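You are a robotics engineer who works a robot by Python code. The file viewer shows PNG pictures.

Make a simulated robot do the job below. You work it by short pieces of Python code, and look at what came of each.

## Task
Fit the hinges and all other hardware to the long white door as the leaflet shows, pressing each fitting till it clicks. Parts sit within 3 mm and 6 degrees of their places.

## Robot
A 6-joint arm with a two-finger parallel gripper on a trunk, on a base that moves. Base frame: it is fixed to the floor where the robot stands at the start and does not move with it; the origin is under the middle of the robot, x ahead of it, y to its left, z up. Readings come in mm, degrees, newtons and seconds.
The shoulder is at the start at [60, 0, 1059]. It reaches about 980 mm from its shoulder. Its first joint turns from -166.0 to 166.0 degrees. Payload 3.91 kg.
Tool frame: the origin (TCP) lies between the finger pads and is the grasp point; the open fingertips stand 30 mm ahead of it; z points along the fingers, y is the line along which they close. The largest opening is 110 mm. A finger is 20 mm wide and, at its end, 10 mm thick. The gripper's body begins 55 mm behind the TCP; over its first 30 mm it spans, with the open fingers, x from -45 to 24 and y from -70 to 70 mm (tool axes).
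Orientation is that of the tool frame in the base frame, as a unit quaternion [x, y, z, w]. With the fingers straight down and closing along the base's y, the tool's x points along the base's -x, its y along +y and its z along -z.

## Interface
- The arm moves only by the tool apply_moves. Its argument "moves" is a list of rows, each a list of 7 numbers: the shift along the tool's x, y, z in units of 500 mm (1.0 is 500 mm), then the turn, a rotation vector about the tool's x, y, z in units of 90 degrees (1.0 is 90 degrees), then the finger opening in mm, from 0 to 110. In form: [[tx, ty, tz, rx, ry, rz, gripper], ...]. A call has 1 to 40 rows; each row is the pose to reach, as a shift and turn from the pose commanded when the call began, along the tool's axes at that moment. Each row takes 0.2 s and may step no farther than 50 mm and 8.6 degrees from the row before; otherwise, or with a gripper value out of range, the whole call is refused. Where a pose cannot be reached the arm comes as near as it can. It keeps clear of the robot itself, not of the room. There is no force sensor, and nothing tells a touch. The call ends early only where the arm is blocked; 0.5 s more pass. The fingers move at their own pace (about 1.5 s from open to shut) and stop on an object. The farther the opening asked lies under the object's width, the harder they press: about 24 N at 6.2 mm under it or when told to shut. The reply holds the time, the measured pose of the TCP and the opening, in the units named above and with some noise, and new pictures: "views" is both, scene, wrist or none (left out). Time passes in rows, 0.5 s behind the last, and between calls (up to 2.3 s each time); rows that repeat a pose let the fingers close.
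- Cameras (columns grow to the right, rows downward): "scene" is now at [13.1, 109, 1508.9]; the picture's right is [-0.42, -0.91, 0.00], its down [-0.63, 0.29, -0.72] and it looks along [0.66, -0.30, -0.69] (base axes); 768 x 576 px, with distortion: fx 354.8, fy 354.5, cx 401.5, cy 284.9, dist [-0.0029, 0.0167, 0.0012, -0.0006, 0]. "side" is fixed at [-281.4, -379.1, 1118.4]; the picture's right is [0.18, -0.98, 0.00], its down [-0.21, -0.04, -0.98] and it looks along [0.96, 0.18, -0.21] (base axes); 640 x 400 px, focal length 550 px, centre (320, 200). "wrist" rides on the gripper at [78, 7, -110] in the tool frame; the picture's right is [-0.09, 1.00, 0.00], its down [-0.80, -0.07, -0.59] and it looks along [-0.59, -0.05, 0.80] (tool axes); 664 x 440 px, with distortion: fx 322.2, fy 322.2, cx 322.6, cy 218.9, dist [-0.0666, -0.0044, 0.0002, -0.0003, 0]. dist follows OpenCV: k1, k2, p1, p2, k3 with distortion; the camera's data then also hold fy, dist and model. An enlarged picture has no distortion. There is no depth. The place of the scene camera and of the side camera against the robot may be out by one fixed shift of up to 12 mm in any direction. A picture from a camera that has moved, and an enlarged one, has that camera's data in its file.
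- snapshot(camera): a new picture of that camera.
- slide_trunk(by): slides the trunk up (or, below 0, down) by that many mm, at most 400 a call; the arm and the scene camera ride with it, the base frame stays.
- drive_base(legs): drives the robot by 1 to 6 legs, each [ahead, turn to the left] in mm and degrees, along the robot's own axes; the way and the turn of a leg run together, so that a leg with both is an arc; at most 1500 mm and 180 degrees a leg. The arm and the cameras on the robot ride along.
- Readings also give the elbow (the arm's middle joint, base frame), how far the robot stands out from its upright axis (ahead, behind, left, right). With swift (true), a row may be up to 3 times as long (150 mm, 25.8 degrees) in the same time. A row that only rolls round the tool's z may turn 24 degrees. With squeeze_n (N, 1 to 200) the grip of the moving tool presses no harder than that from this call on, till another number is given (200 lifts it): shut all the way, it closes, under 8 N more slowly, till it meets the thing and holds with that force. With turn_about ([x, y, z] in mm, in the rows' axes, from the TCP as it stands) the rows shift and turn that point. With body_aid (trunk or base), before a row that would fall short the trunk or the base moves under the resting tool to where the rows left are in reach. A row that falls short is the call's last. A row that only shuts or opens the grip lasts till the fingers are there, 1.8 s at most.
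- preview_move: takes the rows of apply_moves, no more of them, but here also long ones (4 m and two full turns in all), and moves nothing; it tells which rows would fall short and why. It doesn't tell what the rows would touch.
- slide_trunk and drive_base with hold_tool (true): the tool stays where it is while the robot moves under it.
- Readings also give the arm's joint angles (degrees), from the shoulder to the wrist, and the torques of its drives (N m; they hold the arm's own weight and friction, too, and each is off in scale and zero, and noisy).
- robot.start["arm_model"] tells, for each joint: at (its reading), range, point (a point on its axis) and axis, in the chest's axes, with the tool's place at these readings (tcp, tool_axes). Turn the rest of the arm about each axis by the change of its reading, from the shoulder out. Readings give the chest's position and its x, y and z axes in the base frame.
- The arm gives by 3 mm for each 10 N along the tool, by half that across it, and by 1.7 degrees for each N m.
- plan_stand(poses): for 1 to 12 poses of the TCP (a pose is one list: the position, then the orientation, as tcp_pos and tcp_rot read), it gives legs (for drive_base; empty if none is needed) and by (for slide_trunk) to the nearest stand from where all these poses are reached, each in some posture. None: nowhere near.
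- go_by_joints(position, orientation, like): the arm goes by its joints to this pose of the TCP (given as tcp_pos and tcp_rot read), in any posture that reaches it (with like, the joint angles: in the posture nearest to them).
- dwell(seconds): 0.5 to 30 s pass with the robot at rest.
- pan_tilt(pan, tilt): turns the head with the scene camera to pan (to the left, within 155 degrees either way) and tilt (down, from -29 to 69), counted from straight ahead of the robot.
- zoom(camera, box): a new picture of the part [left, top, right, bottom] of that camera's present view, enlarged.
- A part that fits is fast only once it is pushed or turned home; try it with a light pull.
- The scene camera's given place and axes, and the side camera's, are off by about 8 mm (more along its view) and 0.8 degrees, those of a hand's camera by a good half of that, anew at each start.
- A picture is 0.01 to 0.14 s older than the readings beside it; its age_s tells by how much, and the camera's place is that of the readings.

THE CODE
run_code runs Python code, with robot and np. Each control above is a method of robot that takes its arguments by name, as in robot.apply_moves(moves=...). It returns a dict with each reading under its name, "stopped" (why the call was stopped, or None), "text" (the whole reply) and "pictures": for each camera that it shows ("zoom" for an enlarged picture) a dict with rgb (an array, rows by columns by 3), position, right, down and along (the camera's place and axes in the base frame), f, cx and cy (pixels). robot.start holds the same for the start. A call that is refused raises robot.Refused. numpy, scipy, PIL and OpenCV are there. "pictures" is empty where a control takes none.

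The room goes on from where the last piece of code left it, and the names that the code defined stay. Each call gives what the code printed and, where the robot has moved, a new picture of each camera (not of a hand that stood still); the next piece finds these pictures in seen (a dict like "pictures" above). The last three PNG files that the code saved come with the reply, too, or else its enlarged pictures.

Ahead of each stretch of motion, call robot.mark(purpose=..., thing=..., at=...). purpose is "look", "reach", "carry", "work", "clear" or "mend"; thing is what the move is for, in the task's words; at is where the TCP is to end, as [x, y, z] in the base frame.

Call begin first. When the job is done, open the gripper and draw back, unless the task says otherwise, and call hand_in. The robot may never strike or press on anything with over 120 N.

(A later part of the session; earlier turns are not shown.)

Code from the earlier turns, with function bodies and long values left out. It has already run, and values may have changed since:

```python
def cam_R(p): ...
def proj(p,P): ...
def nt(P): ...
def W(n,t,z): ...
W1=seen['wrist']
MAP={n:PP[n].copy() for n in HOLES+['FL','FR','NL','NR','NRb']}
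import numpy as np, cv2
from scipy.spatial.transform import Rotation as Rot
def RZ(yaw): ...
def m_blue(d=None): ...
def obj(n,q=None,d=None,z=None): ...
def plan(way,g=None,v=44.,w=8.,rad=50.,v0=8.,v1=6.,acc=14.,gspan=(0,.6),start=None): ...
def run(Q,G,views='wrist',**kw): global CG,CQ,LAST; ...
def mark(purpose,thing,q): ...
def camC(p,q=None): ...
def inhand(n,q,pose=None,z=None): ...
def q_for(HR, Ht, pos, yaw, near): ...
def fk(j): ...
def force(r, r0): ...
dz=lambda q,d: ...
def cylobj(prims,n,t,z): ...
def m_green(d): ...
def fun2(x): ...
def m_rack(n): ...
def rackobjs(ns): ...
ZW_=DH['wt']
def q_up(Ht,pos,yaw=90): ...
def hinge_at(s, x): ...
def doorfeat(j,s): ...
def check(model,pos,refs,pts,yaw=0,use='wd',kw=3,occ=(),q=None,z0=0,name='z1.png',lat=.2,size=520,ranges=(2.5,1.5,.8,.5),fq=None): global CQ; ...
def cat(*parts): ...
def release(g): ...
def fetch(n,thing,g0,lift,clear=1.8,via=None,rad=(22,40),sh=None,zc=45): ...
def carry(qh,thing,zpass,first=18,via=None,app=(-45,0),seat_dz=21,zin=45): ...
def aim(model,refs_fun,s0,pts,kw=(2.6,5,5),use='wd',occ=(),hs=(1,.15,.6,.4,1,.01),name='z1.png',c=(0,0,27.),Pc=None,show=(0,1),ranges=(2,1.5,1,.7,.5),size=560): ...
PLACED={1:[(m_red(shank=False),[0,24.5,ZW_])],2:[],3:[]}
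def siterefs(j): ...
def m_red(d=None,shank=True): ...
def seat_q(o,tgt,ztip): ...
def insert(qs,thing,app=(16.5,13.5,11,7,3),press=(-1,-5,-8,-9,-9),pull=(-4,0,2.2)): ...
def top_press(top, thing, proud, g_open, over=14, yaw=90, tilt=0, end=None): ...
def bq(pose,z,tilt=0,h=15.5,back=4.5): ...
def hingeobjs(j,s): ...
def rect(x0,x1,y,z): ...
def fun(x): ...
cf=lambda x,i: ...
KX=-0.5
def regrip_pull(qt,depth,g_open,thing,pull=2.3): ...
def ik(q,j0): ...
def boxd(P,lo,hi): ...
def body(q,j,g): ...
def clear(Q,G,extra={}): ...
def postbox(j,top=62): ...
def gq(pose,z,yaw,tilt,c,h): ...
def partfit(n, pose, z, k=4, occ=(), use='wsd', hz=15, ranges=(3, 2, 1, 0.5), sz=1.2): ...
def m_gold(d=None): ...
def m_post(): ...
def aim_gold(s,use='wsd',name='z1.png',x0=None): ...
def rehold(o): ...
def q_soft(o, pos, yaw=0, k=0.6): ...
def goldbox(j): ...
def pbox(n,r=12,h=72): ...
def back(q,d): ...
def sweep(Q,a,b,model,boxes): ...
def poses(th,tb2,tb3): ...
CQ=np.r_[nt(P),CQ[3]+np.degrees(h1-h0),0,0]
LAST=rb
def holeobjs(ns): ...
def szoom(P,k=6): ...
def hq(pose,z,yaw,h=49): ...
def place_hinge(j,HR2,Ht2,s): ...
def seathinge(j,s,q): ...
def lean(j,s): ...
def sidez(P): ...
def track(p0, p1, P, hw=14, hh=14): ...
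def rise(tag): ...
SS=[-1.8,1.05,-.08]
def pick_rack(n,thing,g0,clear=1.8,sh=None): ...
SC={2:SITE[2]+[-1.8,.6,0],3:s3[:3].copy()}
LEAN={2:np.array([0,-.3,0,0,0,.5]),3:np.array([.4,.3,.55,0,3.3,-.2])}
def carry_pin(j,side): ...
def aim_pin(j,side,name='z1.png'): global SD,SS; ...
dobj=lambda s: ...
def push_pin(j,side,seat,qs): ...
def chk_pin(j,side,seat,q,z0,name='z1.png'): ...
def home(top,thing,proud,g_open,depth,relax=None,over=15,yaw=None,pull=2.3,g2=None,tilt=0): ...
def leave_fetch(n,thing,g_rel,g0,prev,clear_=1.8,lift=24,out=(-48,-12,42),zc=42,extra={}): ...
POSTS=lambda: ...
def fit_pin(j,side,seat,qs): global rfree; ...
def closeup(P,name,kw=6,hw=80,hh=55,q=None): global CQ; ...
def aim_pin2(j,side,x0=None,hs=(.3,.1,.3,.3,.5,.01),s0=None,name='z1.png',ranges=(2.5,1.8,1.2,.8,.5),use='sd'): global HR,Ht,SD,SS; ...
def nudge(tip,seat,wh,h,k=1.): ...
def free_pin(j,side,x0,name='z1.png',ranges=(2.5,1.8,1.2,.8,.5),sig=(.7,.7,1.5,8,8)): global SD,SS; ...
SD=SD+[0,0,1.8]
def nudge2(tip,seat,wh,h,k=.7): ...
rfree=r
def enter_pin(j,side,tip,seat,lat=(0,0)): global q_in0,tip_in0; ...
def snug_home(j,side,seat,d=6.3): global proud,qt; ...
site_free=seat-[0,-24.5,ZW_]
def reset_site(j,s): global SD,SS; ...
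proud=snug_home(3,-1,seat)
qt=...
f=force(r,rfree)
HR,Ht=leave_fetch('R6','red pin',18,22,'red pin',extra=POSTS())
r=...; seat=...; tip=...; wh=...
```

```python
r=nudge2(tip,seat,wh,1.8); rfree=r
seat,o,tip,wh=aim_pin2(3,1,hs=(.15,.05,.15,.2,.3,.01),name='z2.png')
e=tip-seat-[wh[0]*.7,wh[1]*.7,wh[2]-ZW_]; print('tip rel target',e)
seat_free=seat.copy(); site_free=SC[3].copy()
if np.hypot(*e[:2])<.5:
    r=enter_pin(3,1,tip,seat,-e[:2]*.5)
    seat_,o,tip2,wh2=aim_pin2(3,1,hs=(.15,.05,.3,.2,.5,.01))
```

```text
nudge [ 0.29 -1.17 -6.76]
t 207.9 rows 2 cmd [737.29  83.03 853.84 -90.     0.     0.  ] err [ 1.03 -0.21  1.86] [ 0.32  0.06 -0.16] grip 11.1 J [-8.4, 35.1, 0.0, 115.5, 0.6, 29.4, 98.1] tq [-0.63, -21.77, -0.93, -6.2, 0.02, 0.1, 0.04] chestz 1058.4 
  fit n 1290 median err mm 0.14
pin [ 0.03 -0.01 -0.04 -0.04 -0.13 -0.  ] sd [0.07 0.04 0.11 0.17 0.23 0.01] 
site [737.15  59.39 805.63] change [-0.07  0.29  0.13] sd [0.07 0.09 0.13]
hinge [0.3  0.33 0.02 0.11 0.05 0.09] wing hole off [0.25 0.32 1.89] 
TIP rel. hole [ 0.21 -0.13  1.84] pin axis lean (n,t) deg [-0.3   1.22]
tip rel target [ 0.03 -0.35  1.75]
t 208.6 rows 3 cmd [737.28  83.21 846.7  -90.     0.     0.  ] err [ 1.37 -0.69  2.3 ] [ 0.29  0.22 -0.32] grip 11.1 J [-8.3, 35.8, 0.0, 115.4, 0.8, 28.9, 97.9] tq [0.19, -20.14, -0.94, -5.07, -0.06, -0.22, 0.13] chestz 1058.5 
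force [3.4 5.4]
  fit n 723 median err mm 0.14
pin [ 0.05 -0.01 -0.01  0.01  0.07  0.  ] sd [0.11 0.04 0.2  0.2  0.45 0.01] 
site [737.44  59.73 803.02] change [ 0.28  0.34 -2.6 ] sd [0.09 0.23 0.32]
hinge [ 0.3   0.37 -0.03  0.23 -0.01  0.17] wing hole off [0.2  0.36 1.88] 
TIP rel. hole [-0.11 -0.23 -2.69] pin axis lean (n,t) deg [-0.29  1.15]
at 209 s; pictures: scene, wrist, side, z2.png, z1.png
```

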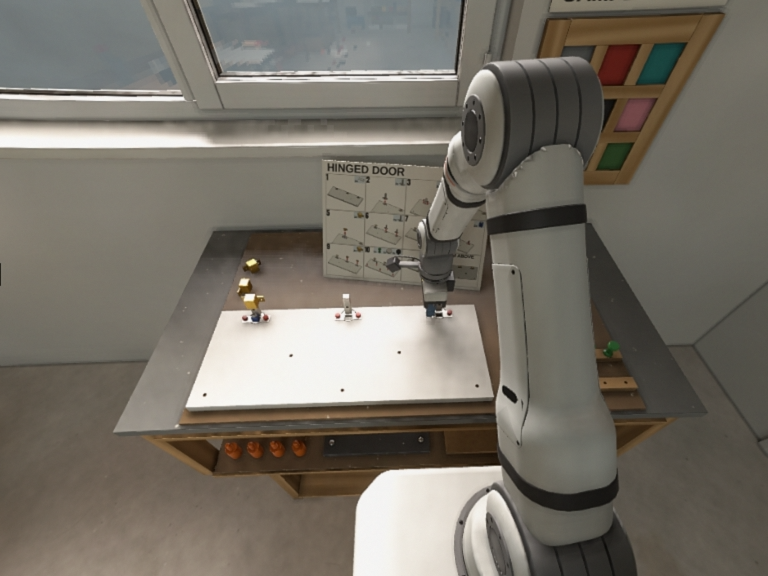

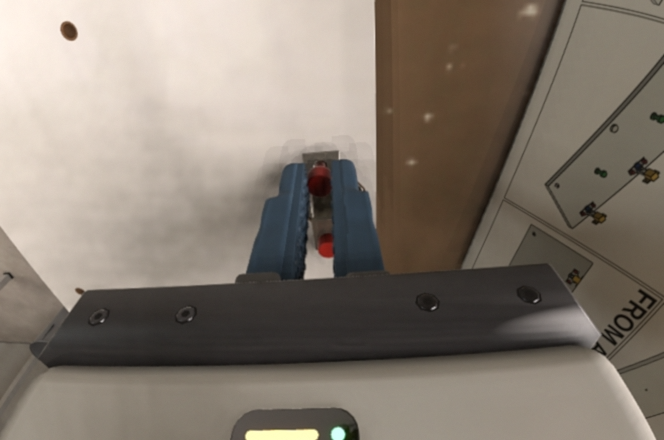

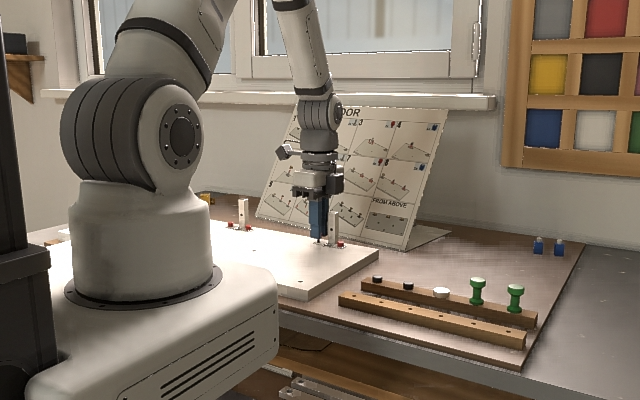

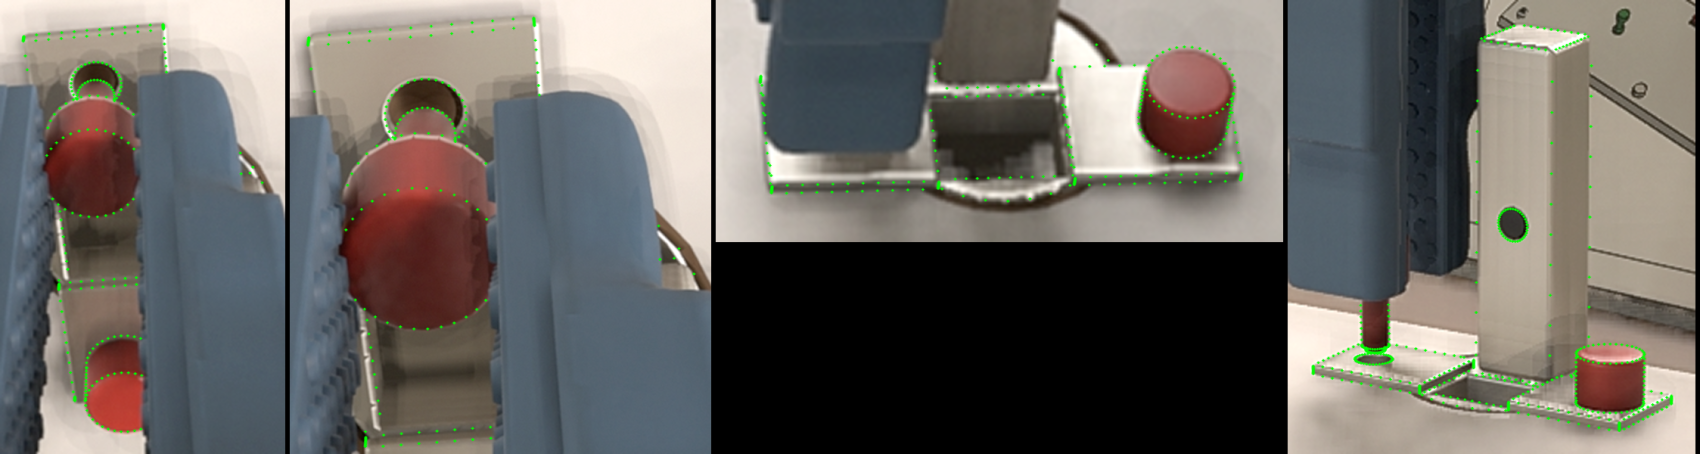

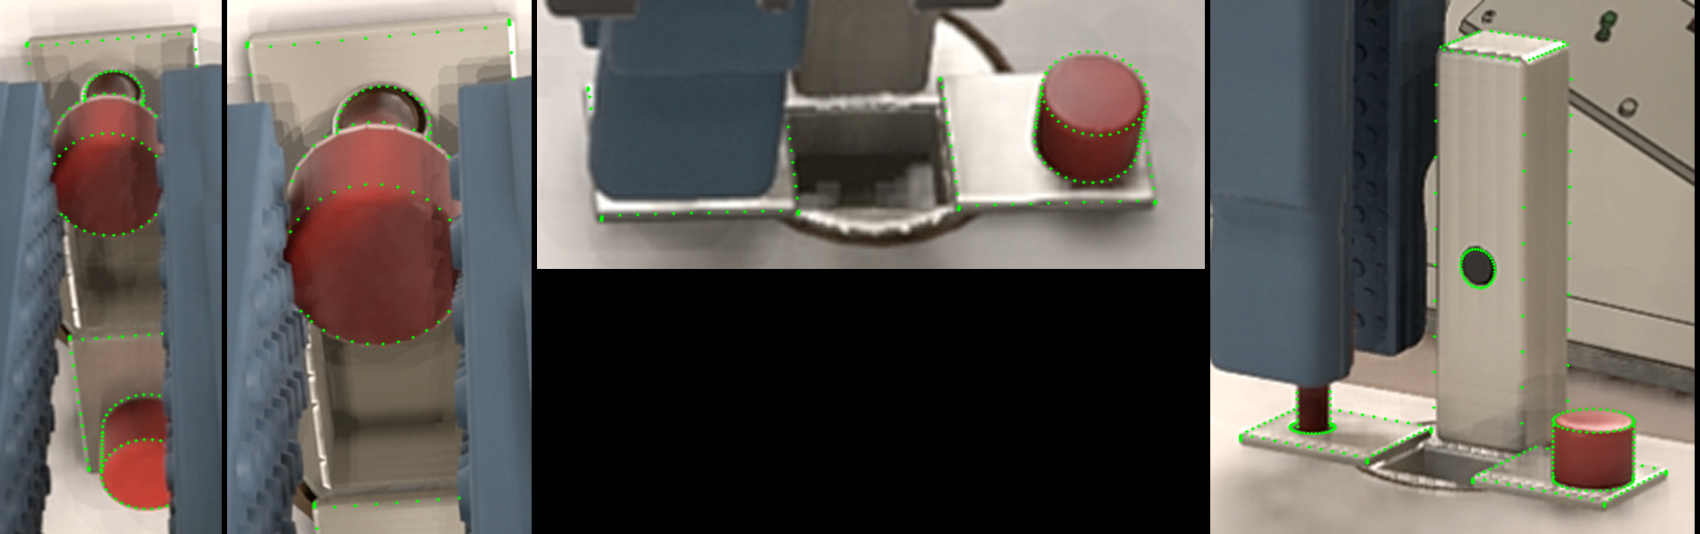

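```python
proud=snug_home(3,1,seat,6.8)
reset_site(3,site_free+[0,0,.6])
if proud<6.5:
    seat=SC[3]+[0,24.5,ZW_]
    qt=home(seat+[0,0,9],'red pin',proud+.5,18,6.5,relax=dz(CQ,2.0))
    x=chk_pin(3,1,seat,qt,0)
```

```text
t 209.3 rows 2 cmd [737.28  83.21 839.9  -90.     0.     0.  ] err [-0.02 -0.7   5.9 ] [ 0.32  0.06 -0.16] grip 11.1 J [-8.3, 36.4, 0.0, 115.5, 0.7, 28.2, 98.0] tq [-0.13, -17.29, -1.04, -4.11, 0.08, -0.16, 0.06] chestz 1058.6 
force [ 9.4 10.1]
  fit n 719 median err mm 0.12
pin [-0.   -0.01 -0.09  0.   -0.08  0.  ] sd [0.14 0.04 0.26 0.2  0.46 0.01] 
site [737.44  59.6  801.06] change [ 0.   -0.13 -1.96] sd [0.08 0.25 0.33]
hinge [ 0.3   0.42 -0.06  0.3   0.    0.24] wing hole off [0.18 0.41 1.87] 
TIP rel. hole [-0.13 -0.12 -7.44] pin axis lean (n,t) deg [-0.29  1.23]
proud 5.360032947021751
t 212.6 rows 11 cmd [737.15  83.89 832.03 -90.     0.     0.  ] err [ 0.99 -1.14 16.97] [ 0.31 -0.35 -0.32] grip 0.0 J [-8.5, 36.2, 0.0, 115.4, 0.4, 28.2, 98.4] tq [-1.98, -4.79, -0.89, -0.91, 0.21, -0.99, -0.02] chestz 1060.0 
force [35.6 25.2]
  fit n 792 median err mm 0.17
part off [-0.04  0.02  0.06] sd z 0.2 rot [-0.   -0.04 -0.  ] hand shift [-0.38 -0.91  0.76] [ 0.06 -0.18  0.03]
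at 213 s; pictures: scene, wrist, side, z2.png, z1.png
```

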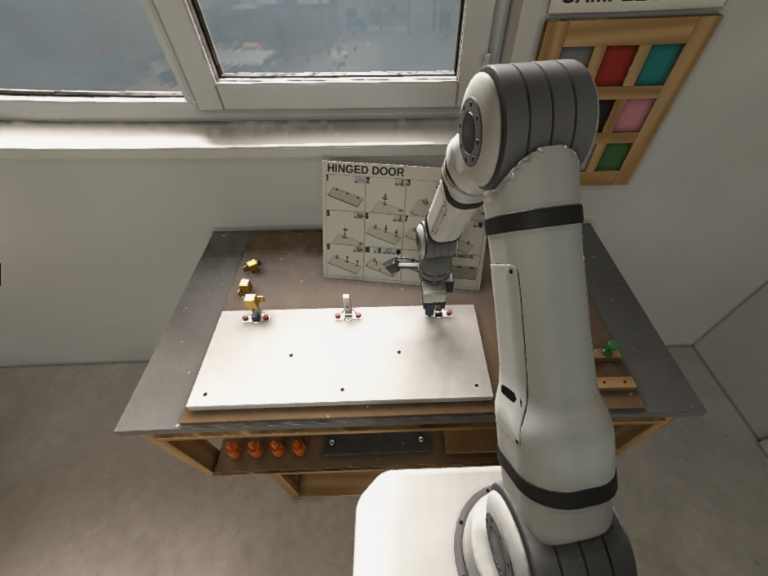

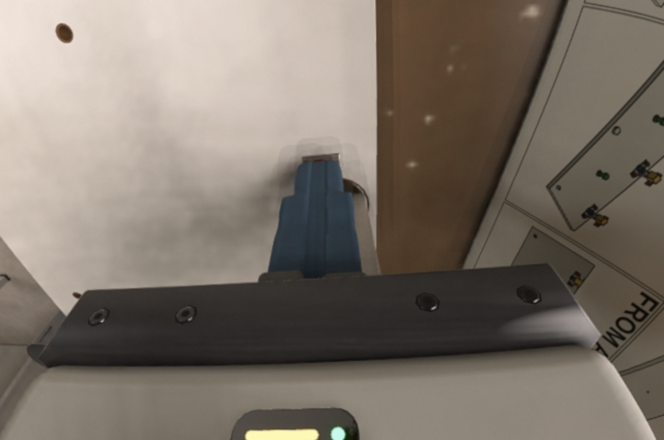

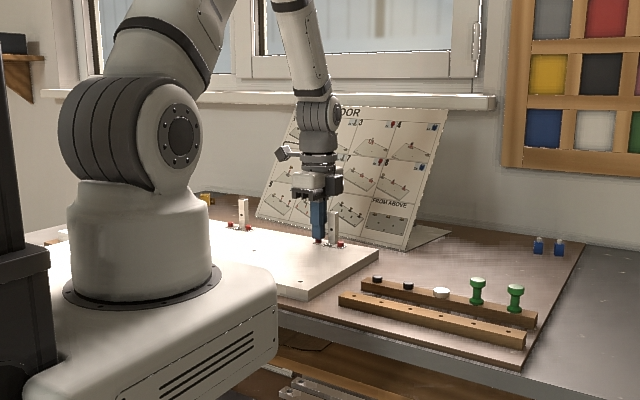

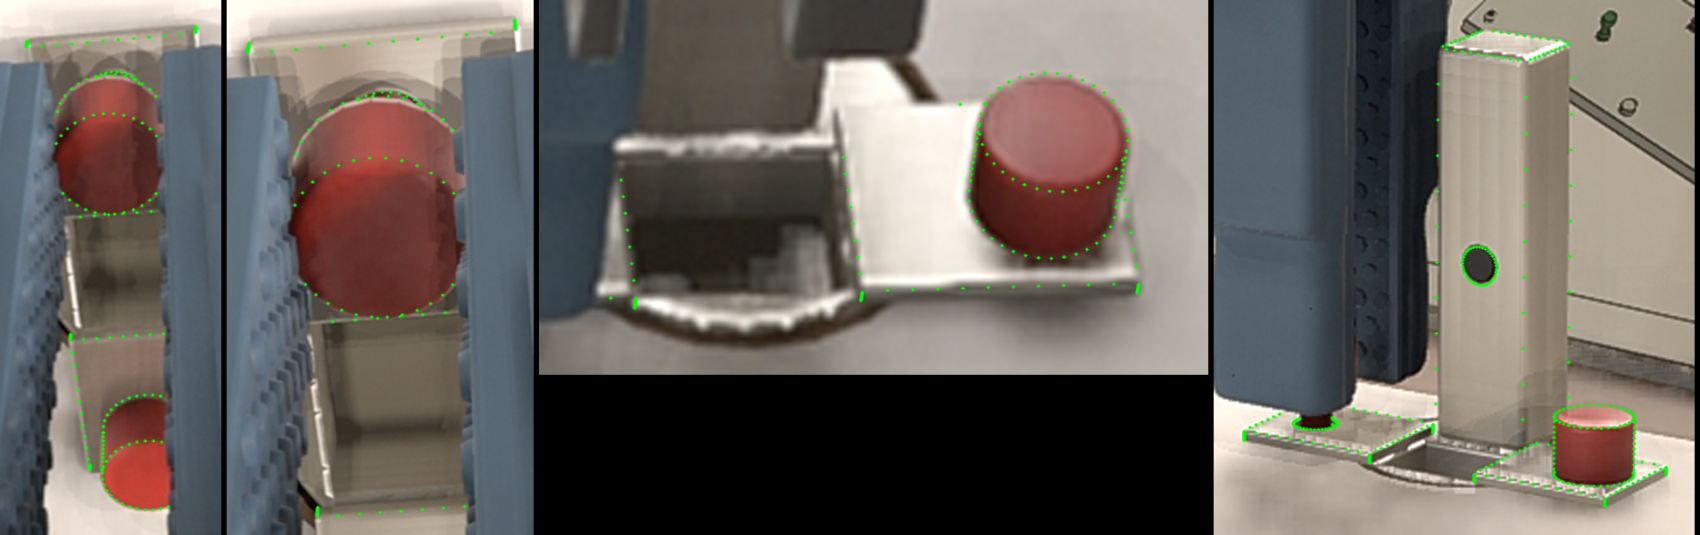

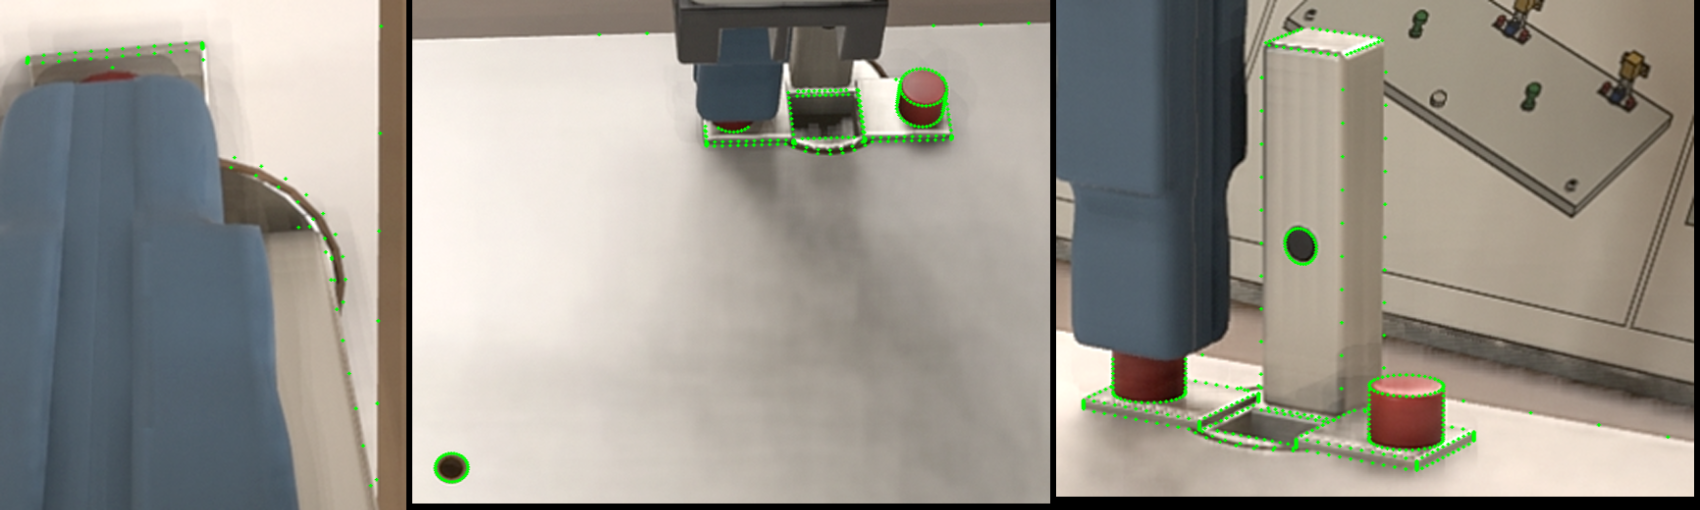

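```python
r=regrip_pull(qt,6.5,18,'red pin'); f=force(r,rfree); print(f,r['gripper_width'])
x=chk_pin(3,1,seat,CQ,0)
b2=np.array([955.5,-274,12.5]); zb=790.5
qg=bq(b2,zb); qh=dz(qg,24)
way=[dz(CQ,24),CQ+[-48,-12,46,0,0,0],np.array([700,-60,895,-55,0,0]),np.array([790,-215,895,-5,0,0]),dz(qh,30)+[-25,6,0,0,0,0],qh]
Q,G=plan(way,26,rad=[12,40,80,80,25],v1=4,acc=12); J=clear(Q,G,POSTS())
```

```text
t 215.1 rows 6 cmd [737.15  83.89 842.83 -90.     0.     0.  ] err [ 1.15 -1.83 -1.73] [ 0.16  0.03 -0.16] grip 10.4 J [-8.5, 36.7, 0.0, 115.6, 0.4, 27.7, 98.4] tq [-0.11, -25.77, -0.74, -7.15, 0.08, 0.22, 0.21] chestz 1060.0 
[-8.4 -4.6] 10.4
  fit n 750 median err mm 0.17
part off [-0.04 -0.04 -0.19] sd z 0.42 rot [ 0.06 -0.07 -0.  ] hand shift [-0.2  -1.05 -2.89] [ 0.23  0.06 -0.26]
19 rows {'leaf': (82, 'hand', 0), 'sill': (112, 'wrist', 18), 'wall': (82, 'wrist', 18), 'door': (19, 'finger', 0), 'p1': (314, 'cam', 0), 'p2': (122, 'cam', 0), 'p3': (4, 'finger', 1)} 
Jmin [ -8.57  26.42   0.    44.35   0.    29.19 -35.37] Jmax [ 23.37  68.21   0.   124.35   0.01  67.44  98.66] max step [ 4.06  6.21  0.   12.41  0.    6.2  11.83]
at 215 s; pictures: scene, wrist, side, z1.png
```

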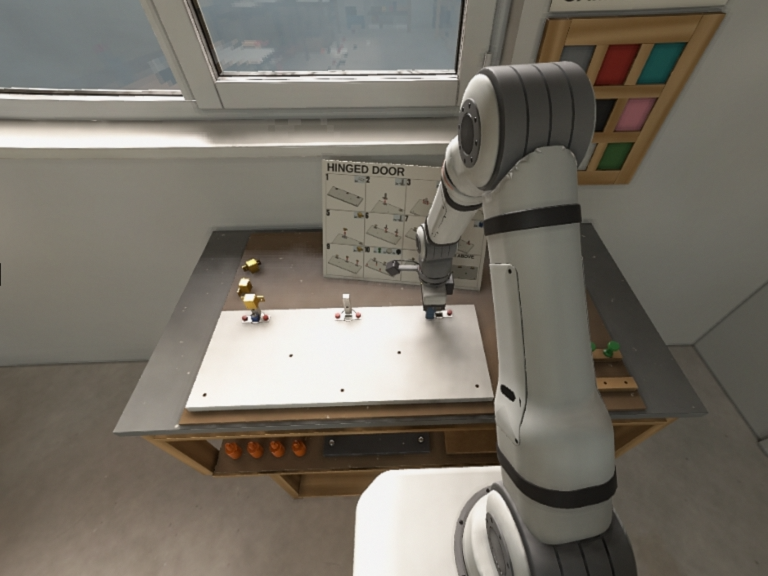

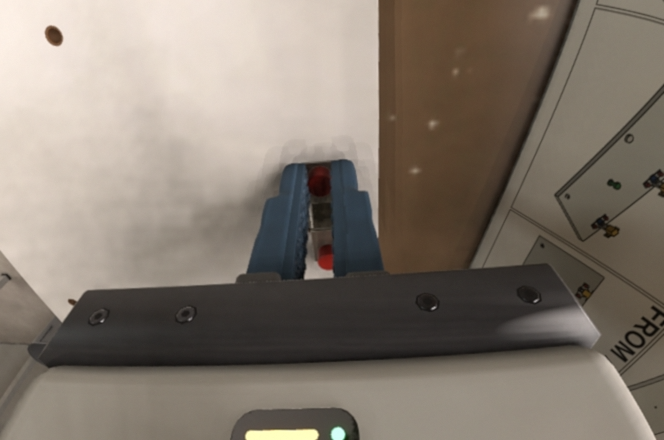

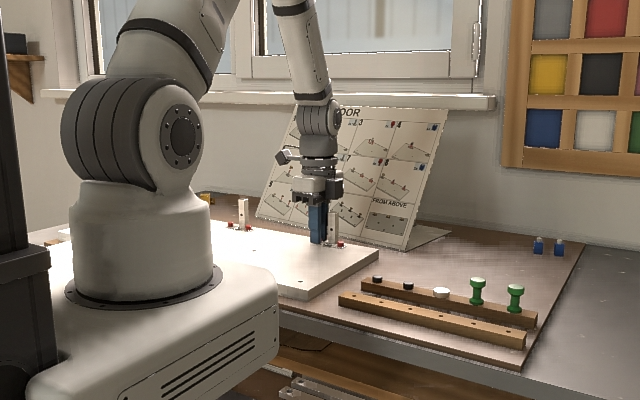

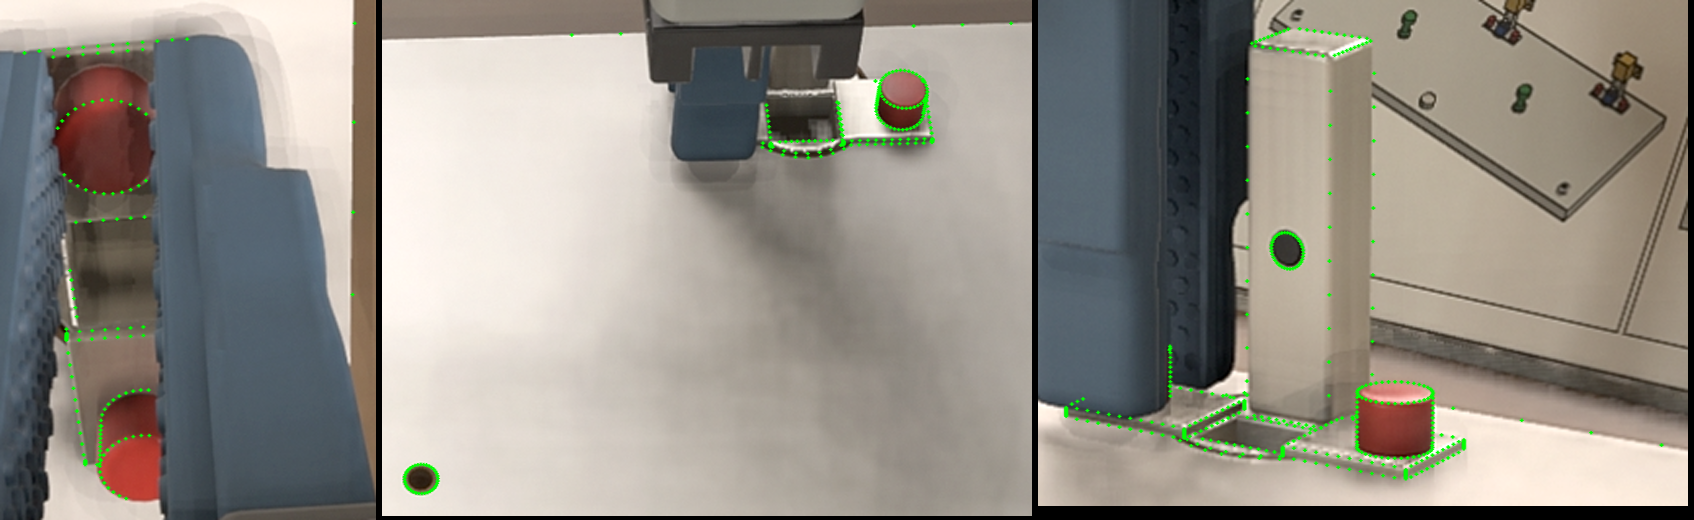

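```python
PLACED[3].append((m_red(shank=False),[0,24.5,ZW_]))
mark('clear','red pin',dz(CQ,24)); release(18)
mark('reach','blue damper',qg)
r=run(Q,G)
pose,zb2=partfit('b2',b2,zb,k=4,occ=[obj('b3',np.array([962.5,-309.5,19.5]),None,zb)])
```

```text
t 215.7 rows 1 cmd [737.15  83.89 842.83 -90.     0.     0.  ] err [ 1.87 -2.84  1.67] [ 0.19 -0.13 -0.16] grip 17.7 J [-8.5, 36.4, 0.0, 115.5, 0.4, 28.1, 98.4] tq [-0.29, -21.48, -1.28, -5.53, 0.06, 0.21, 0.05] chestz 1058.8 
t 220.0 rows 19 cmd [ 951.11 -274.97  860.     12.5     0.      0.  ] err [ 0.48 -1.41 -3.  ] [ 0.33  0.1  -0.01] grip 25.5 J [23.0, 68.5, 0.0, 43.9, 0.3, 67.8, -35.5] tq [0.04, -31.16, -0.91, -8.71, 0.01, 0.06, 0.0] chestz 1058.7 
  fit n 428 median err mm 0.16
b2 [ 953.61 -273.88   12.1   791.17] change [-1.89  0.12 -0.4   0.67] sd [0.28 0.05 0.51 0.55] fixed cams [-3.01  0.72  2.68]
at 220 s; pictures: scene, wrist, side, z1.png
```

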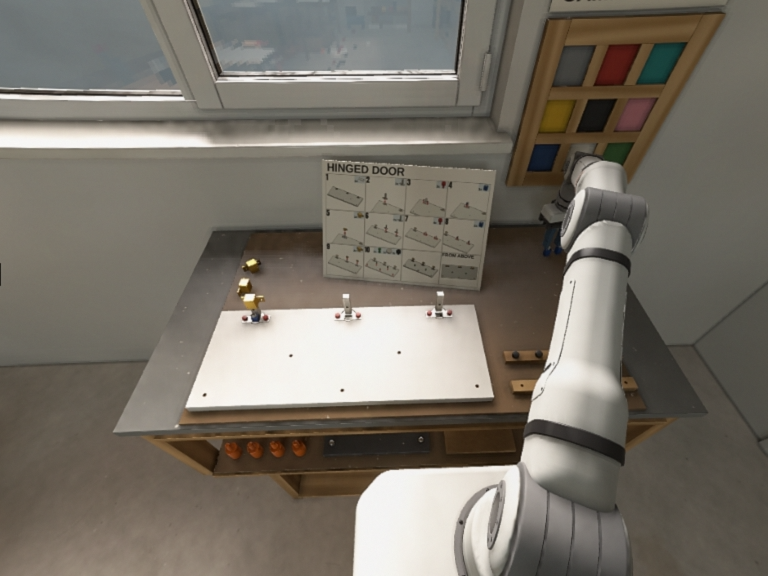

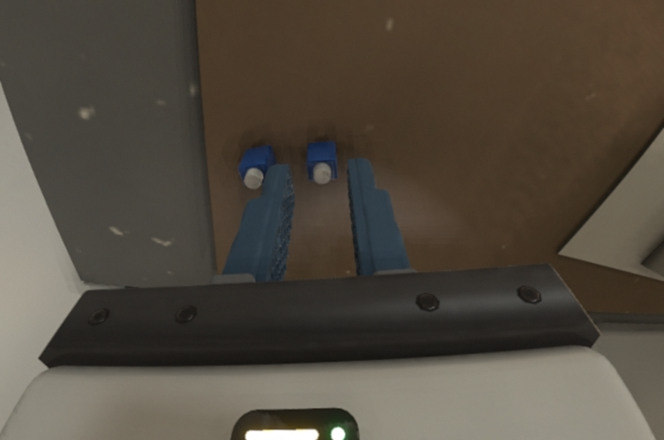

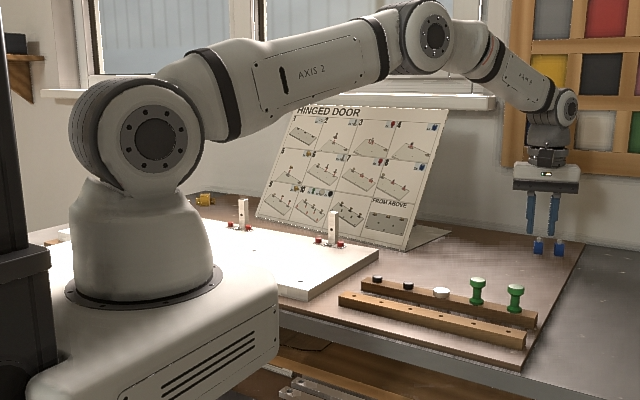

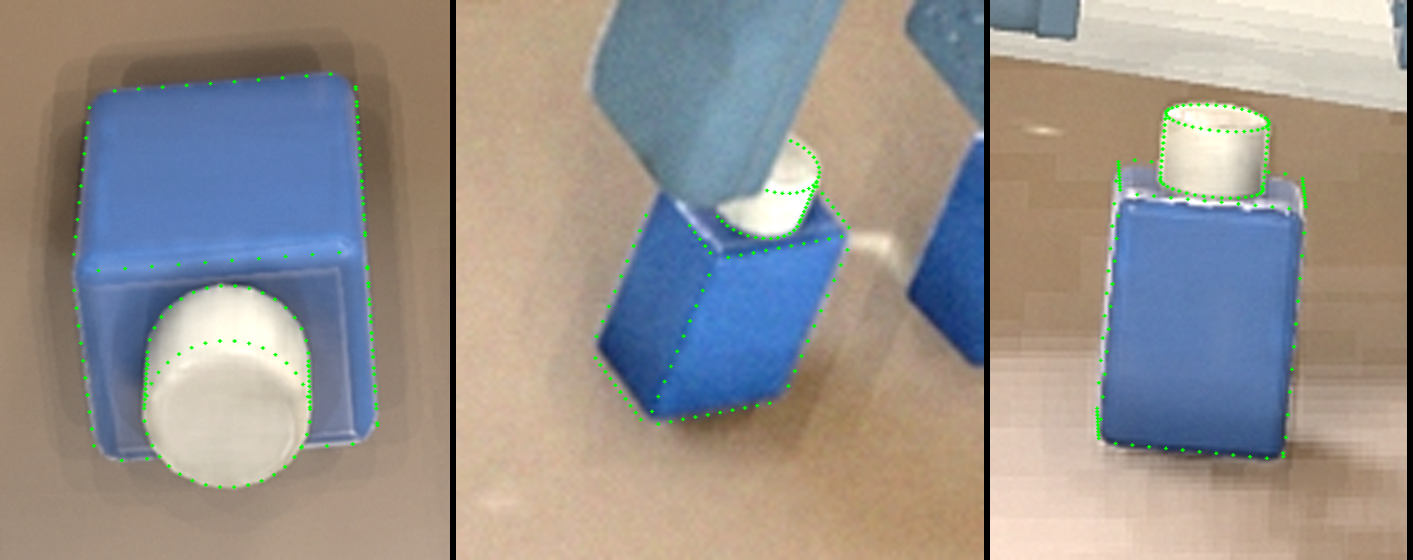

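```python
pose,zb2=partfit('b2',pose,792.3,k=5,occ=[obj('b3',np.array([962.5,-309.5,19.5]),None,zb)],sz=2.5)
import shutil; shutil.copy('z1.png','z2.png')
pose3,zb3=partfit('b3',np.array([961,-309.5,19.5]),zb2,k=5,occ=[obj('b2',pose,None,zb2)],sz=.3)
```

```text
fit n 419 median err mm 0.11
b2 [ 953.52 -273.91   12.3   791.27] change [-0.09 -0.02  0.2  -1.03] sd [0.3  0.05 0.49 0.59] fixed cams [-3.02  0.63  2.42]
  fit n 382 median err mm 0.15
b3 [ 961.07 -309.09   17.53  791.24] change [ 0.07  0.41 -1.97 -0.03] sd [0.17 0.07 0.72 0.28] fixed cams [-3.22  0.94  2.85]
at 220 s; pictures: z2.png, z1.png
```

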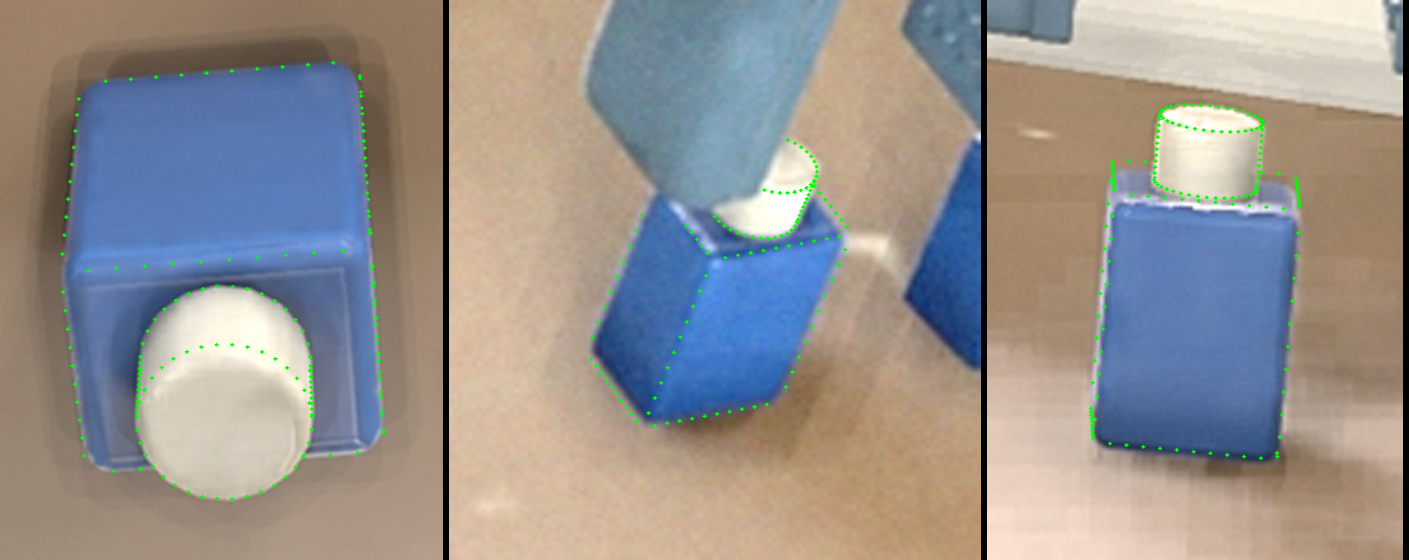

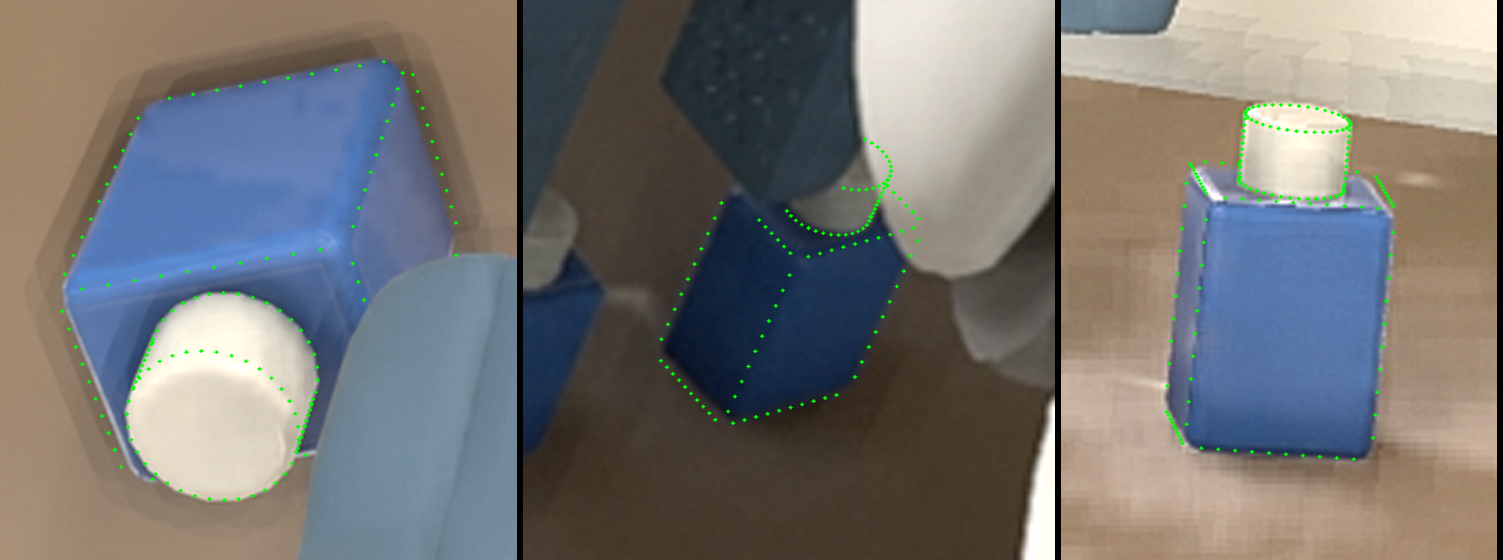

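```python
qg=bq(pose,zb2); mark('reach','blue damper',qg)
Q,G=plan([dz(qg,12),qg],25,v=10,v0=5,v1=3,rad=5)
r=run(*cat((Q,np.full(len(Q),26.)),([qg],[0])),views='none'); print(r['gripper_width'])
HR,Ht=inhand('b2',qg,pose,zb2); print(Ht)
def damper_way(j,via):
    s=SC[j]; qh=q_for(HR,Ht,s+[KX-.3,0,ZW_+7],0,[0,0,0]); 
    Q1,G1=plan([dz(CQ,16)],0,v=10,v0=4,v1=10)
    Q2,G2=plan([Q1[-1]+[-30,12,42,0,0,0]]+via+[qh+[-42,-6,26,0,0,0],dz(qh,10)+[-3,0,0,0,0,0],qh],0,start=Q1[-1],v0=12,rad=[25]+[80]*len(via)+[35,8],v1=4)
    return cat((Q1,G1),(Q2,G2))+(qh,)
Q,G,qh=damper_way(2,[np.array([770,-200,898,5,0,0]),np.array([680,-20,898,0,0,0])])
J=clear(Q,G,POSTS()); print(qh)
```

```text
t 221.7 rows 4 cmd [ 949.13 -274.86  836.77   12.3     0.      0.  ] err [ 1.81 -1.24 -1.17] [0.33 0.1  0.2 ] grip 14.9 J [23.0, 69.8, 0.0, 44.8, 0.3, 65.5, -35.6] tq [-0.13, -31.93, -1.17, -8.51, 0.06, 0.17, 0.13] chestz 1058.6 
14.9
[-4.5 -0.  45.5]
21 rows {'leaf': (97, 'hand', 5), 'sill': (113, 'wrist', 0), 'wall': (84, 'wrist', 1), 'door': (7, 'finger', 0), 'p1': (146, 'hand', 20), 'p2': (3, 'finger', 20), 'p3': (52, 'finger', 13)} 
Jmin [-31.01  24.89   0.    45.29   0.    29.2  -35.15] Jmax [ 22.98  68.99   0.   125.9    0.01  66.38  31.09] max step [ 6.01  7.09  0.   13.51  0.    6.43  6.32]
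[731.4 280.1 860.3   0.    0.    0. ]
at 222 s; pictures: scene, wrist, side
```

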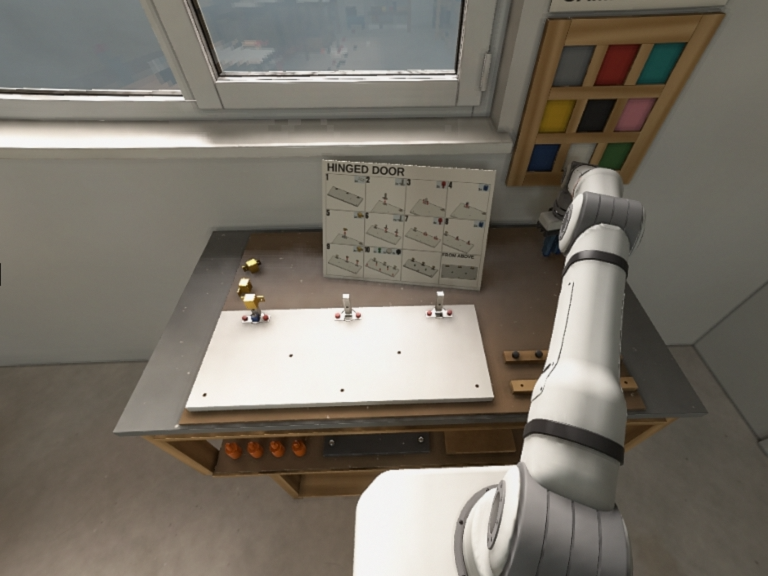

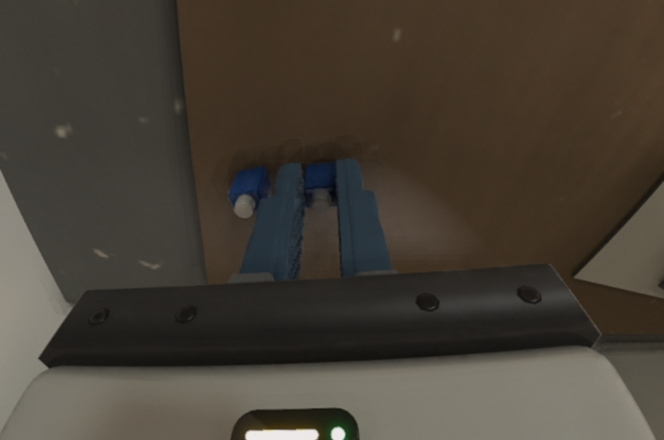

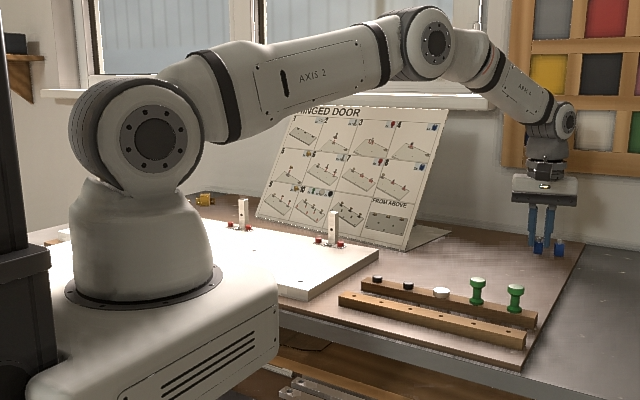

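```python
p_,z_=partfit('b2',pose,zb2-1,k=5,occ=[obj('b3',pose3,None,zb3)],sz=1.5)
shutil.copy('z1.png','z2.png')
HR,Ht=inhand('b2',qg,np.r_[p_[:2],pose[2]],z_); print(Ht); Ht[1]=0
SC[2]=np.array([736.7,280.0,806.2])
Q,G,qh=damper_way(2,[np.array([770,-200,898,5,0,0]),np.array([680,-20,898,0,0,0])])
mark('carry','blue damper',dz(qh,-13))
if abs(Ht[0]+4.5)<2.2 and abs(Ht[2]-45.5)<3:
    r=run(Q,G); rfree=r
    SS=np.zeros(3); SD=np.zeros(3)
    def seen_holes(names=('kL','kR','bR','cap','bL')):
        b=camC(W1); out=[]
        for n in names:
            c=cam_R(b)@(MAP[n]-b['position']); u,v=proj(b,MAP[n])[0]
            if c[2]>50 and np.hypot(*c[:2])/c[2]<1.3 and 10<u<654 and 10<v<255: out.append(n)
        return out
    hs_=seen_holes(); print(hs_)
    o,s,x=aim(m_blue(),siterefs(2),SC[2],[W(*SC[2])+[0,0,10]]+[MAP[n] for n in hs_],kw=[2.6]+[5]*len(hs_),use='wsd',occ=[dobj(SC[2])],show=(0,),ranges=(3,2,1.5,1,.7,.5))
    print('damper bottom rel pocket',nt(o[2])-s-[KX,0,0],'rot',nt(np.degrees(Rot.from_matrix(o[1]@RZ(0).T).as_rotvec())))
```

```text
fit n 256 median err mm 0.13
b2 [ 954.04 -273.76   10.83  790.48] change [ 0.52  0.14 -1.47  0.21] sd [0.44 0.07 0.95 0.72] fixed cams [-3.06  0.6   1.97]
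[-5.04  0.03 46.29]
t 226.4 rows 21 cmd [730.86 280.   861.29   0.     0.     0.  ] err [ 0.29 -0.81  2.41] [ 0.2   0.16 -0.12] grip 14.9 J [-29.9, 39.5, 0.0, 103.9, 0.4, 36.6, 29.7] tq [-0.54, -23.5, -1.18, -6.52, 0.04, 0.05, 0.15] chestz 1058.7 
[]
  fit n 1255 median err mm 0.15
in hand [-0.23 -0.05  0.2   0.14  0.08  0.  ] sd [0.18 0.07 0.27 0.32 0.36 0.01] 
site [737.54 279.39 806.44] change [ 0.84 -0.61  0.24] sd [0.13 0.05 0.23] rot [-0.04  0.   -0.04] cams [-1.07  0.26 -0.71 -0.06  0.3  -0.57]
damper bottom rel pocket [-0.94  0.51  8.35] rot [-0.14  0.08 -0.  ]
at 226 s; pictures: scene, wrist, side, z2.png, z1.png
```

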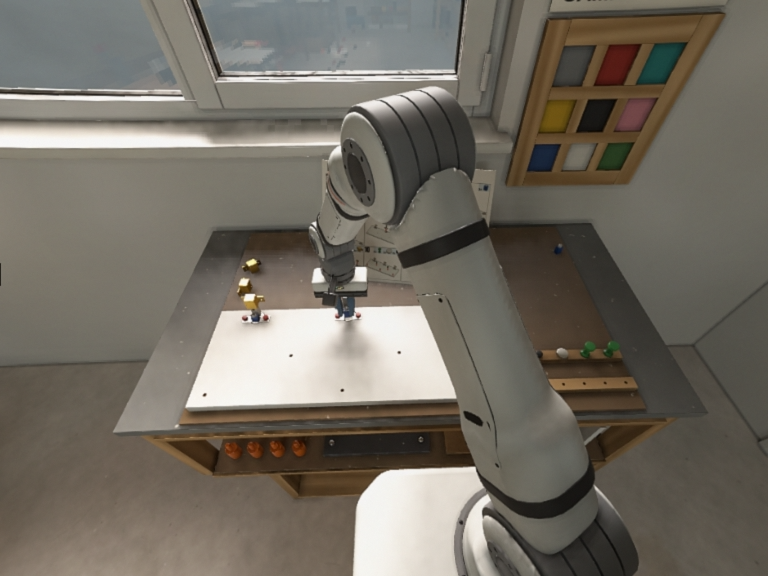

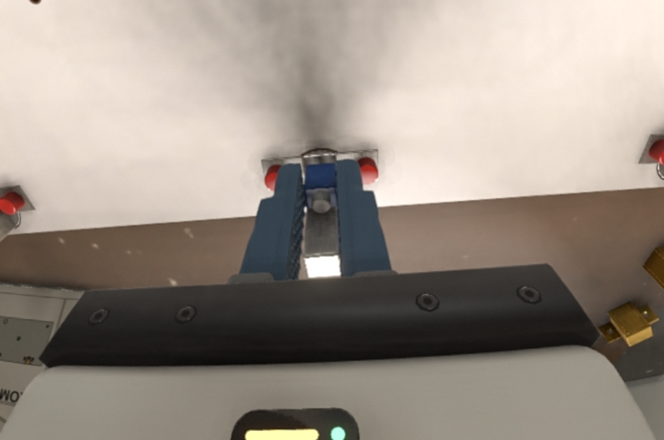

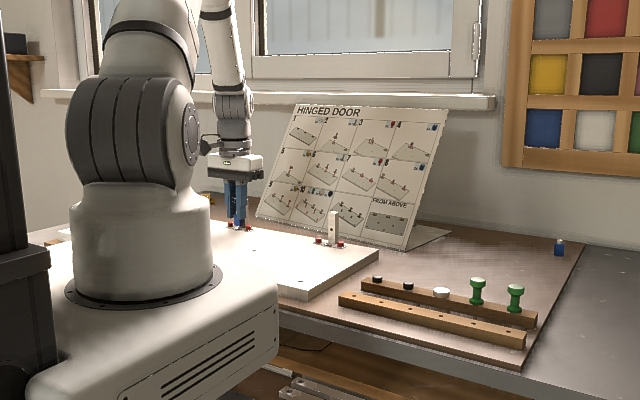

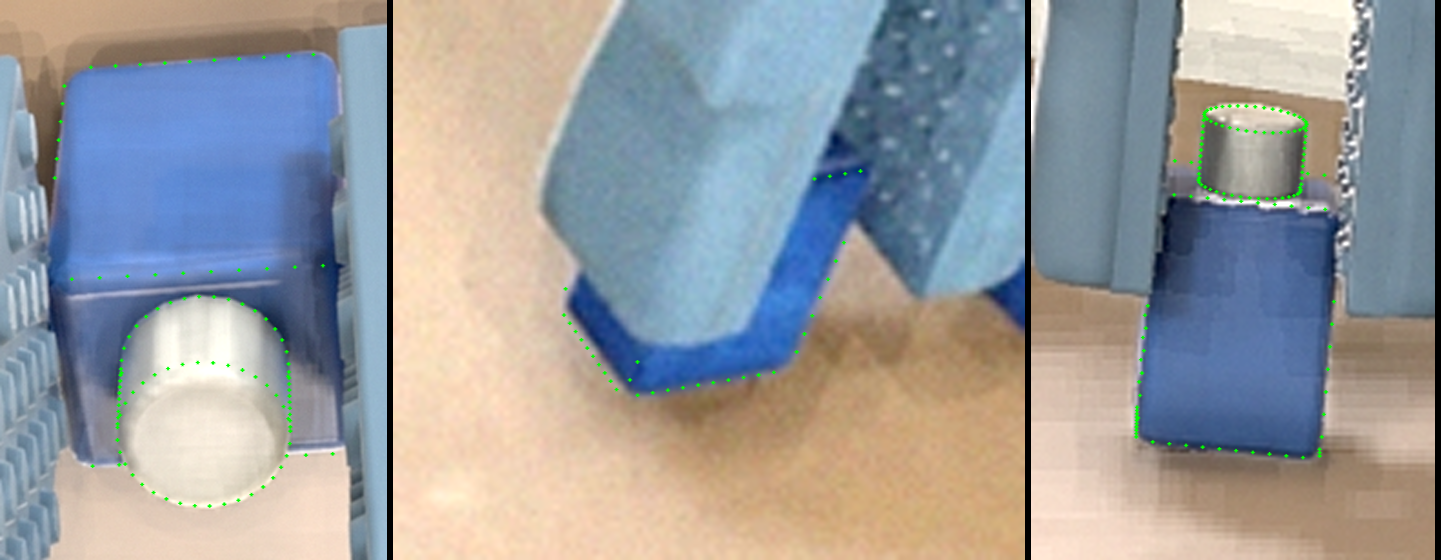

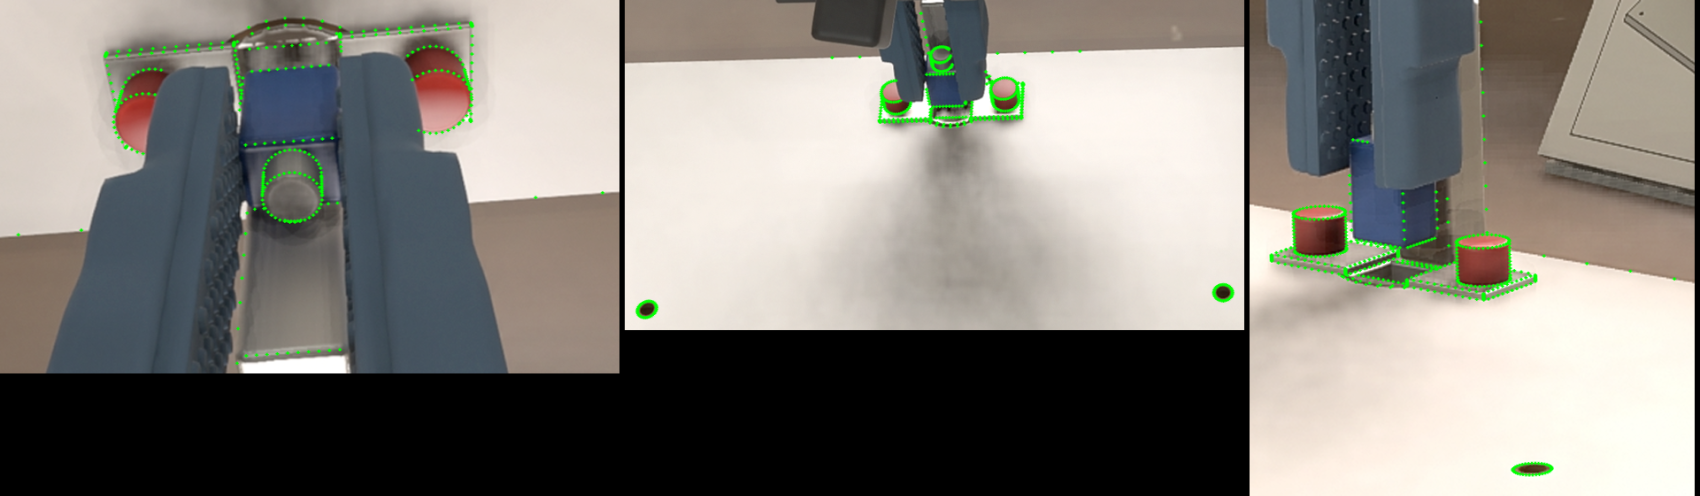

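```python
def siterefs2(j): return lambda s:[hinge_at(s,LEAN[j]),doorfeat(j,s)]+[(m,RZ(0),W(*(s[:3]+o))) for m,o in PLACED[j]]
print(LEAN)
def aim_damper(j,hs=(.2,.08,.2,.3,.5,.3),name='z1.png',ranges=(2.5,1.8,1.2,.8,.5)):
    global HR,Ht,SS,SD
    o,s,x=aim(m_blue(),siterefs2(j),SC[j],[W(*SC[j])+[0,0,10]],kw=[2.8],use='wsd',occ=[dobj(SC[j])],show=(0,),ranges=ranges,hs=hs,name=name)
    SC[j]=s; SS=x[12:15].copy(); SD=x[15:18].copy(); HR,Ht=rehold(o)
    e=nt(o[2])-s-[KX+LEAN[j][0],LEAN[j][1],0]; print('damper bottom rel pocket',e,'rot',nt(np.degrees(Rot.from_matrix(o[1]@RZ(0).T).as_rotvec())),'Ht',Ht); return o,e
SC[2]=s.copy(); SS=x[12:15].copy(); SD=x[15:18].copy(); HR,Ht=rehold(o)
o,e=aim_damper(2,name='z2.png')
q=CQ+[-e[0],-e[1],2.2-e[2],LEAN[2][5]*.7,0,0]
r=run(np.array([np.r_[q[:2],(q[2]+CQ[2])/2,q[3:]],q]),np.zeros(2)); rfree=r
o,e=aim_damper(2)
```

```text
{2: array([-0.38, -0.54,  0.17,  0.05,  0.45,  0.65]), 3: array([ 0.3 ,  0.42, -0.06,  0.3 ,  0.  ,  0.24])}
  fit n 1157 median err mm 0.14
in hand [ 0.02 -0.    0.04  0.03  0.01  0.  ] sd [0.1  0.05 0.15 0.25 0.3  0.28] 
site [737.53 279.6  806.27] change [-0.01  0.2  -0.18] sd [0.1  0.04 0.17] rot [-0.06 -0.01 -0.02] cams [-1.11  0.34 -0.9  -0.4   0.16 -0.54]
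damper bottom rel pocket [-0.56  0.83  8.49] rot [-0.16  0.08 -0.  ] Ht [-5.23 -0.11 46.54]
t 227.2 rows 2 cmd [731.42 279.17 855.     0.45   0.     0.  ] err [ 2.23 -0.61  2.  ] [0.2  0.16 0.12] grip 14.9 J [-29.7, 40.3, 0.0, 103.8, 0.4, 35.9, 29.0] tq [-0.09, -23.77, -1.38, -5.93, 0.03, 0.15, -0.05] chestz 1058.6 
  fit n 1145 median err mm 0.13
in hand [ 0.04 -0.01 -0.06 -0.06  0.09  0.05] sd [0.1  0.05 0.15 0.26 0.3  0.28] 
site [736.82 279.51 805.41] change [-0.71 -0.09 -0.86] sd [0.1  0.04 0.18] rot [-0.05  0.01 -0.  ] cams [-1.96  0.08 -1.64 -1.05  0.1  -1.41]
damper bottom rel pocket [0.64 0.13 3.11] rot [-0.11  0.18  0.41] Ht [-5.15 -0.1  46.48]
at 227 s; pictures: scene, wrist, side, z2.png, z1.png
```

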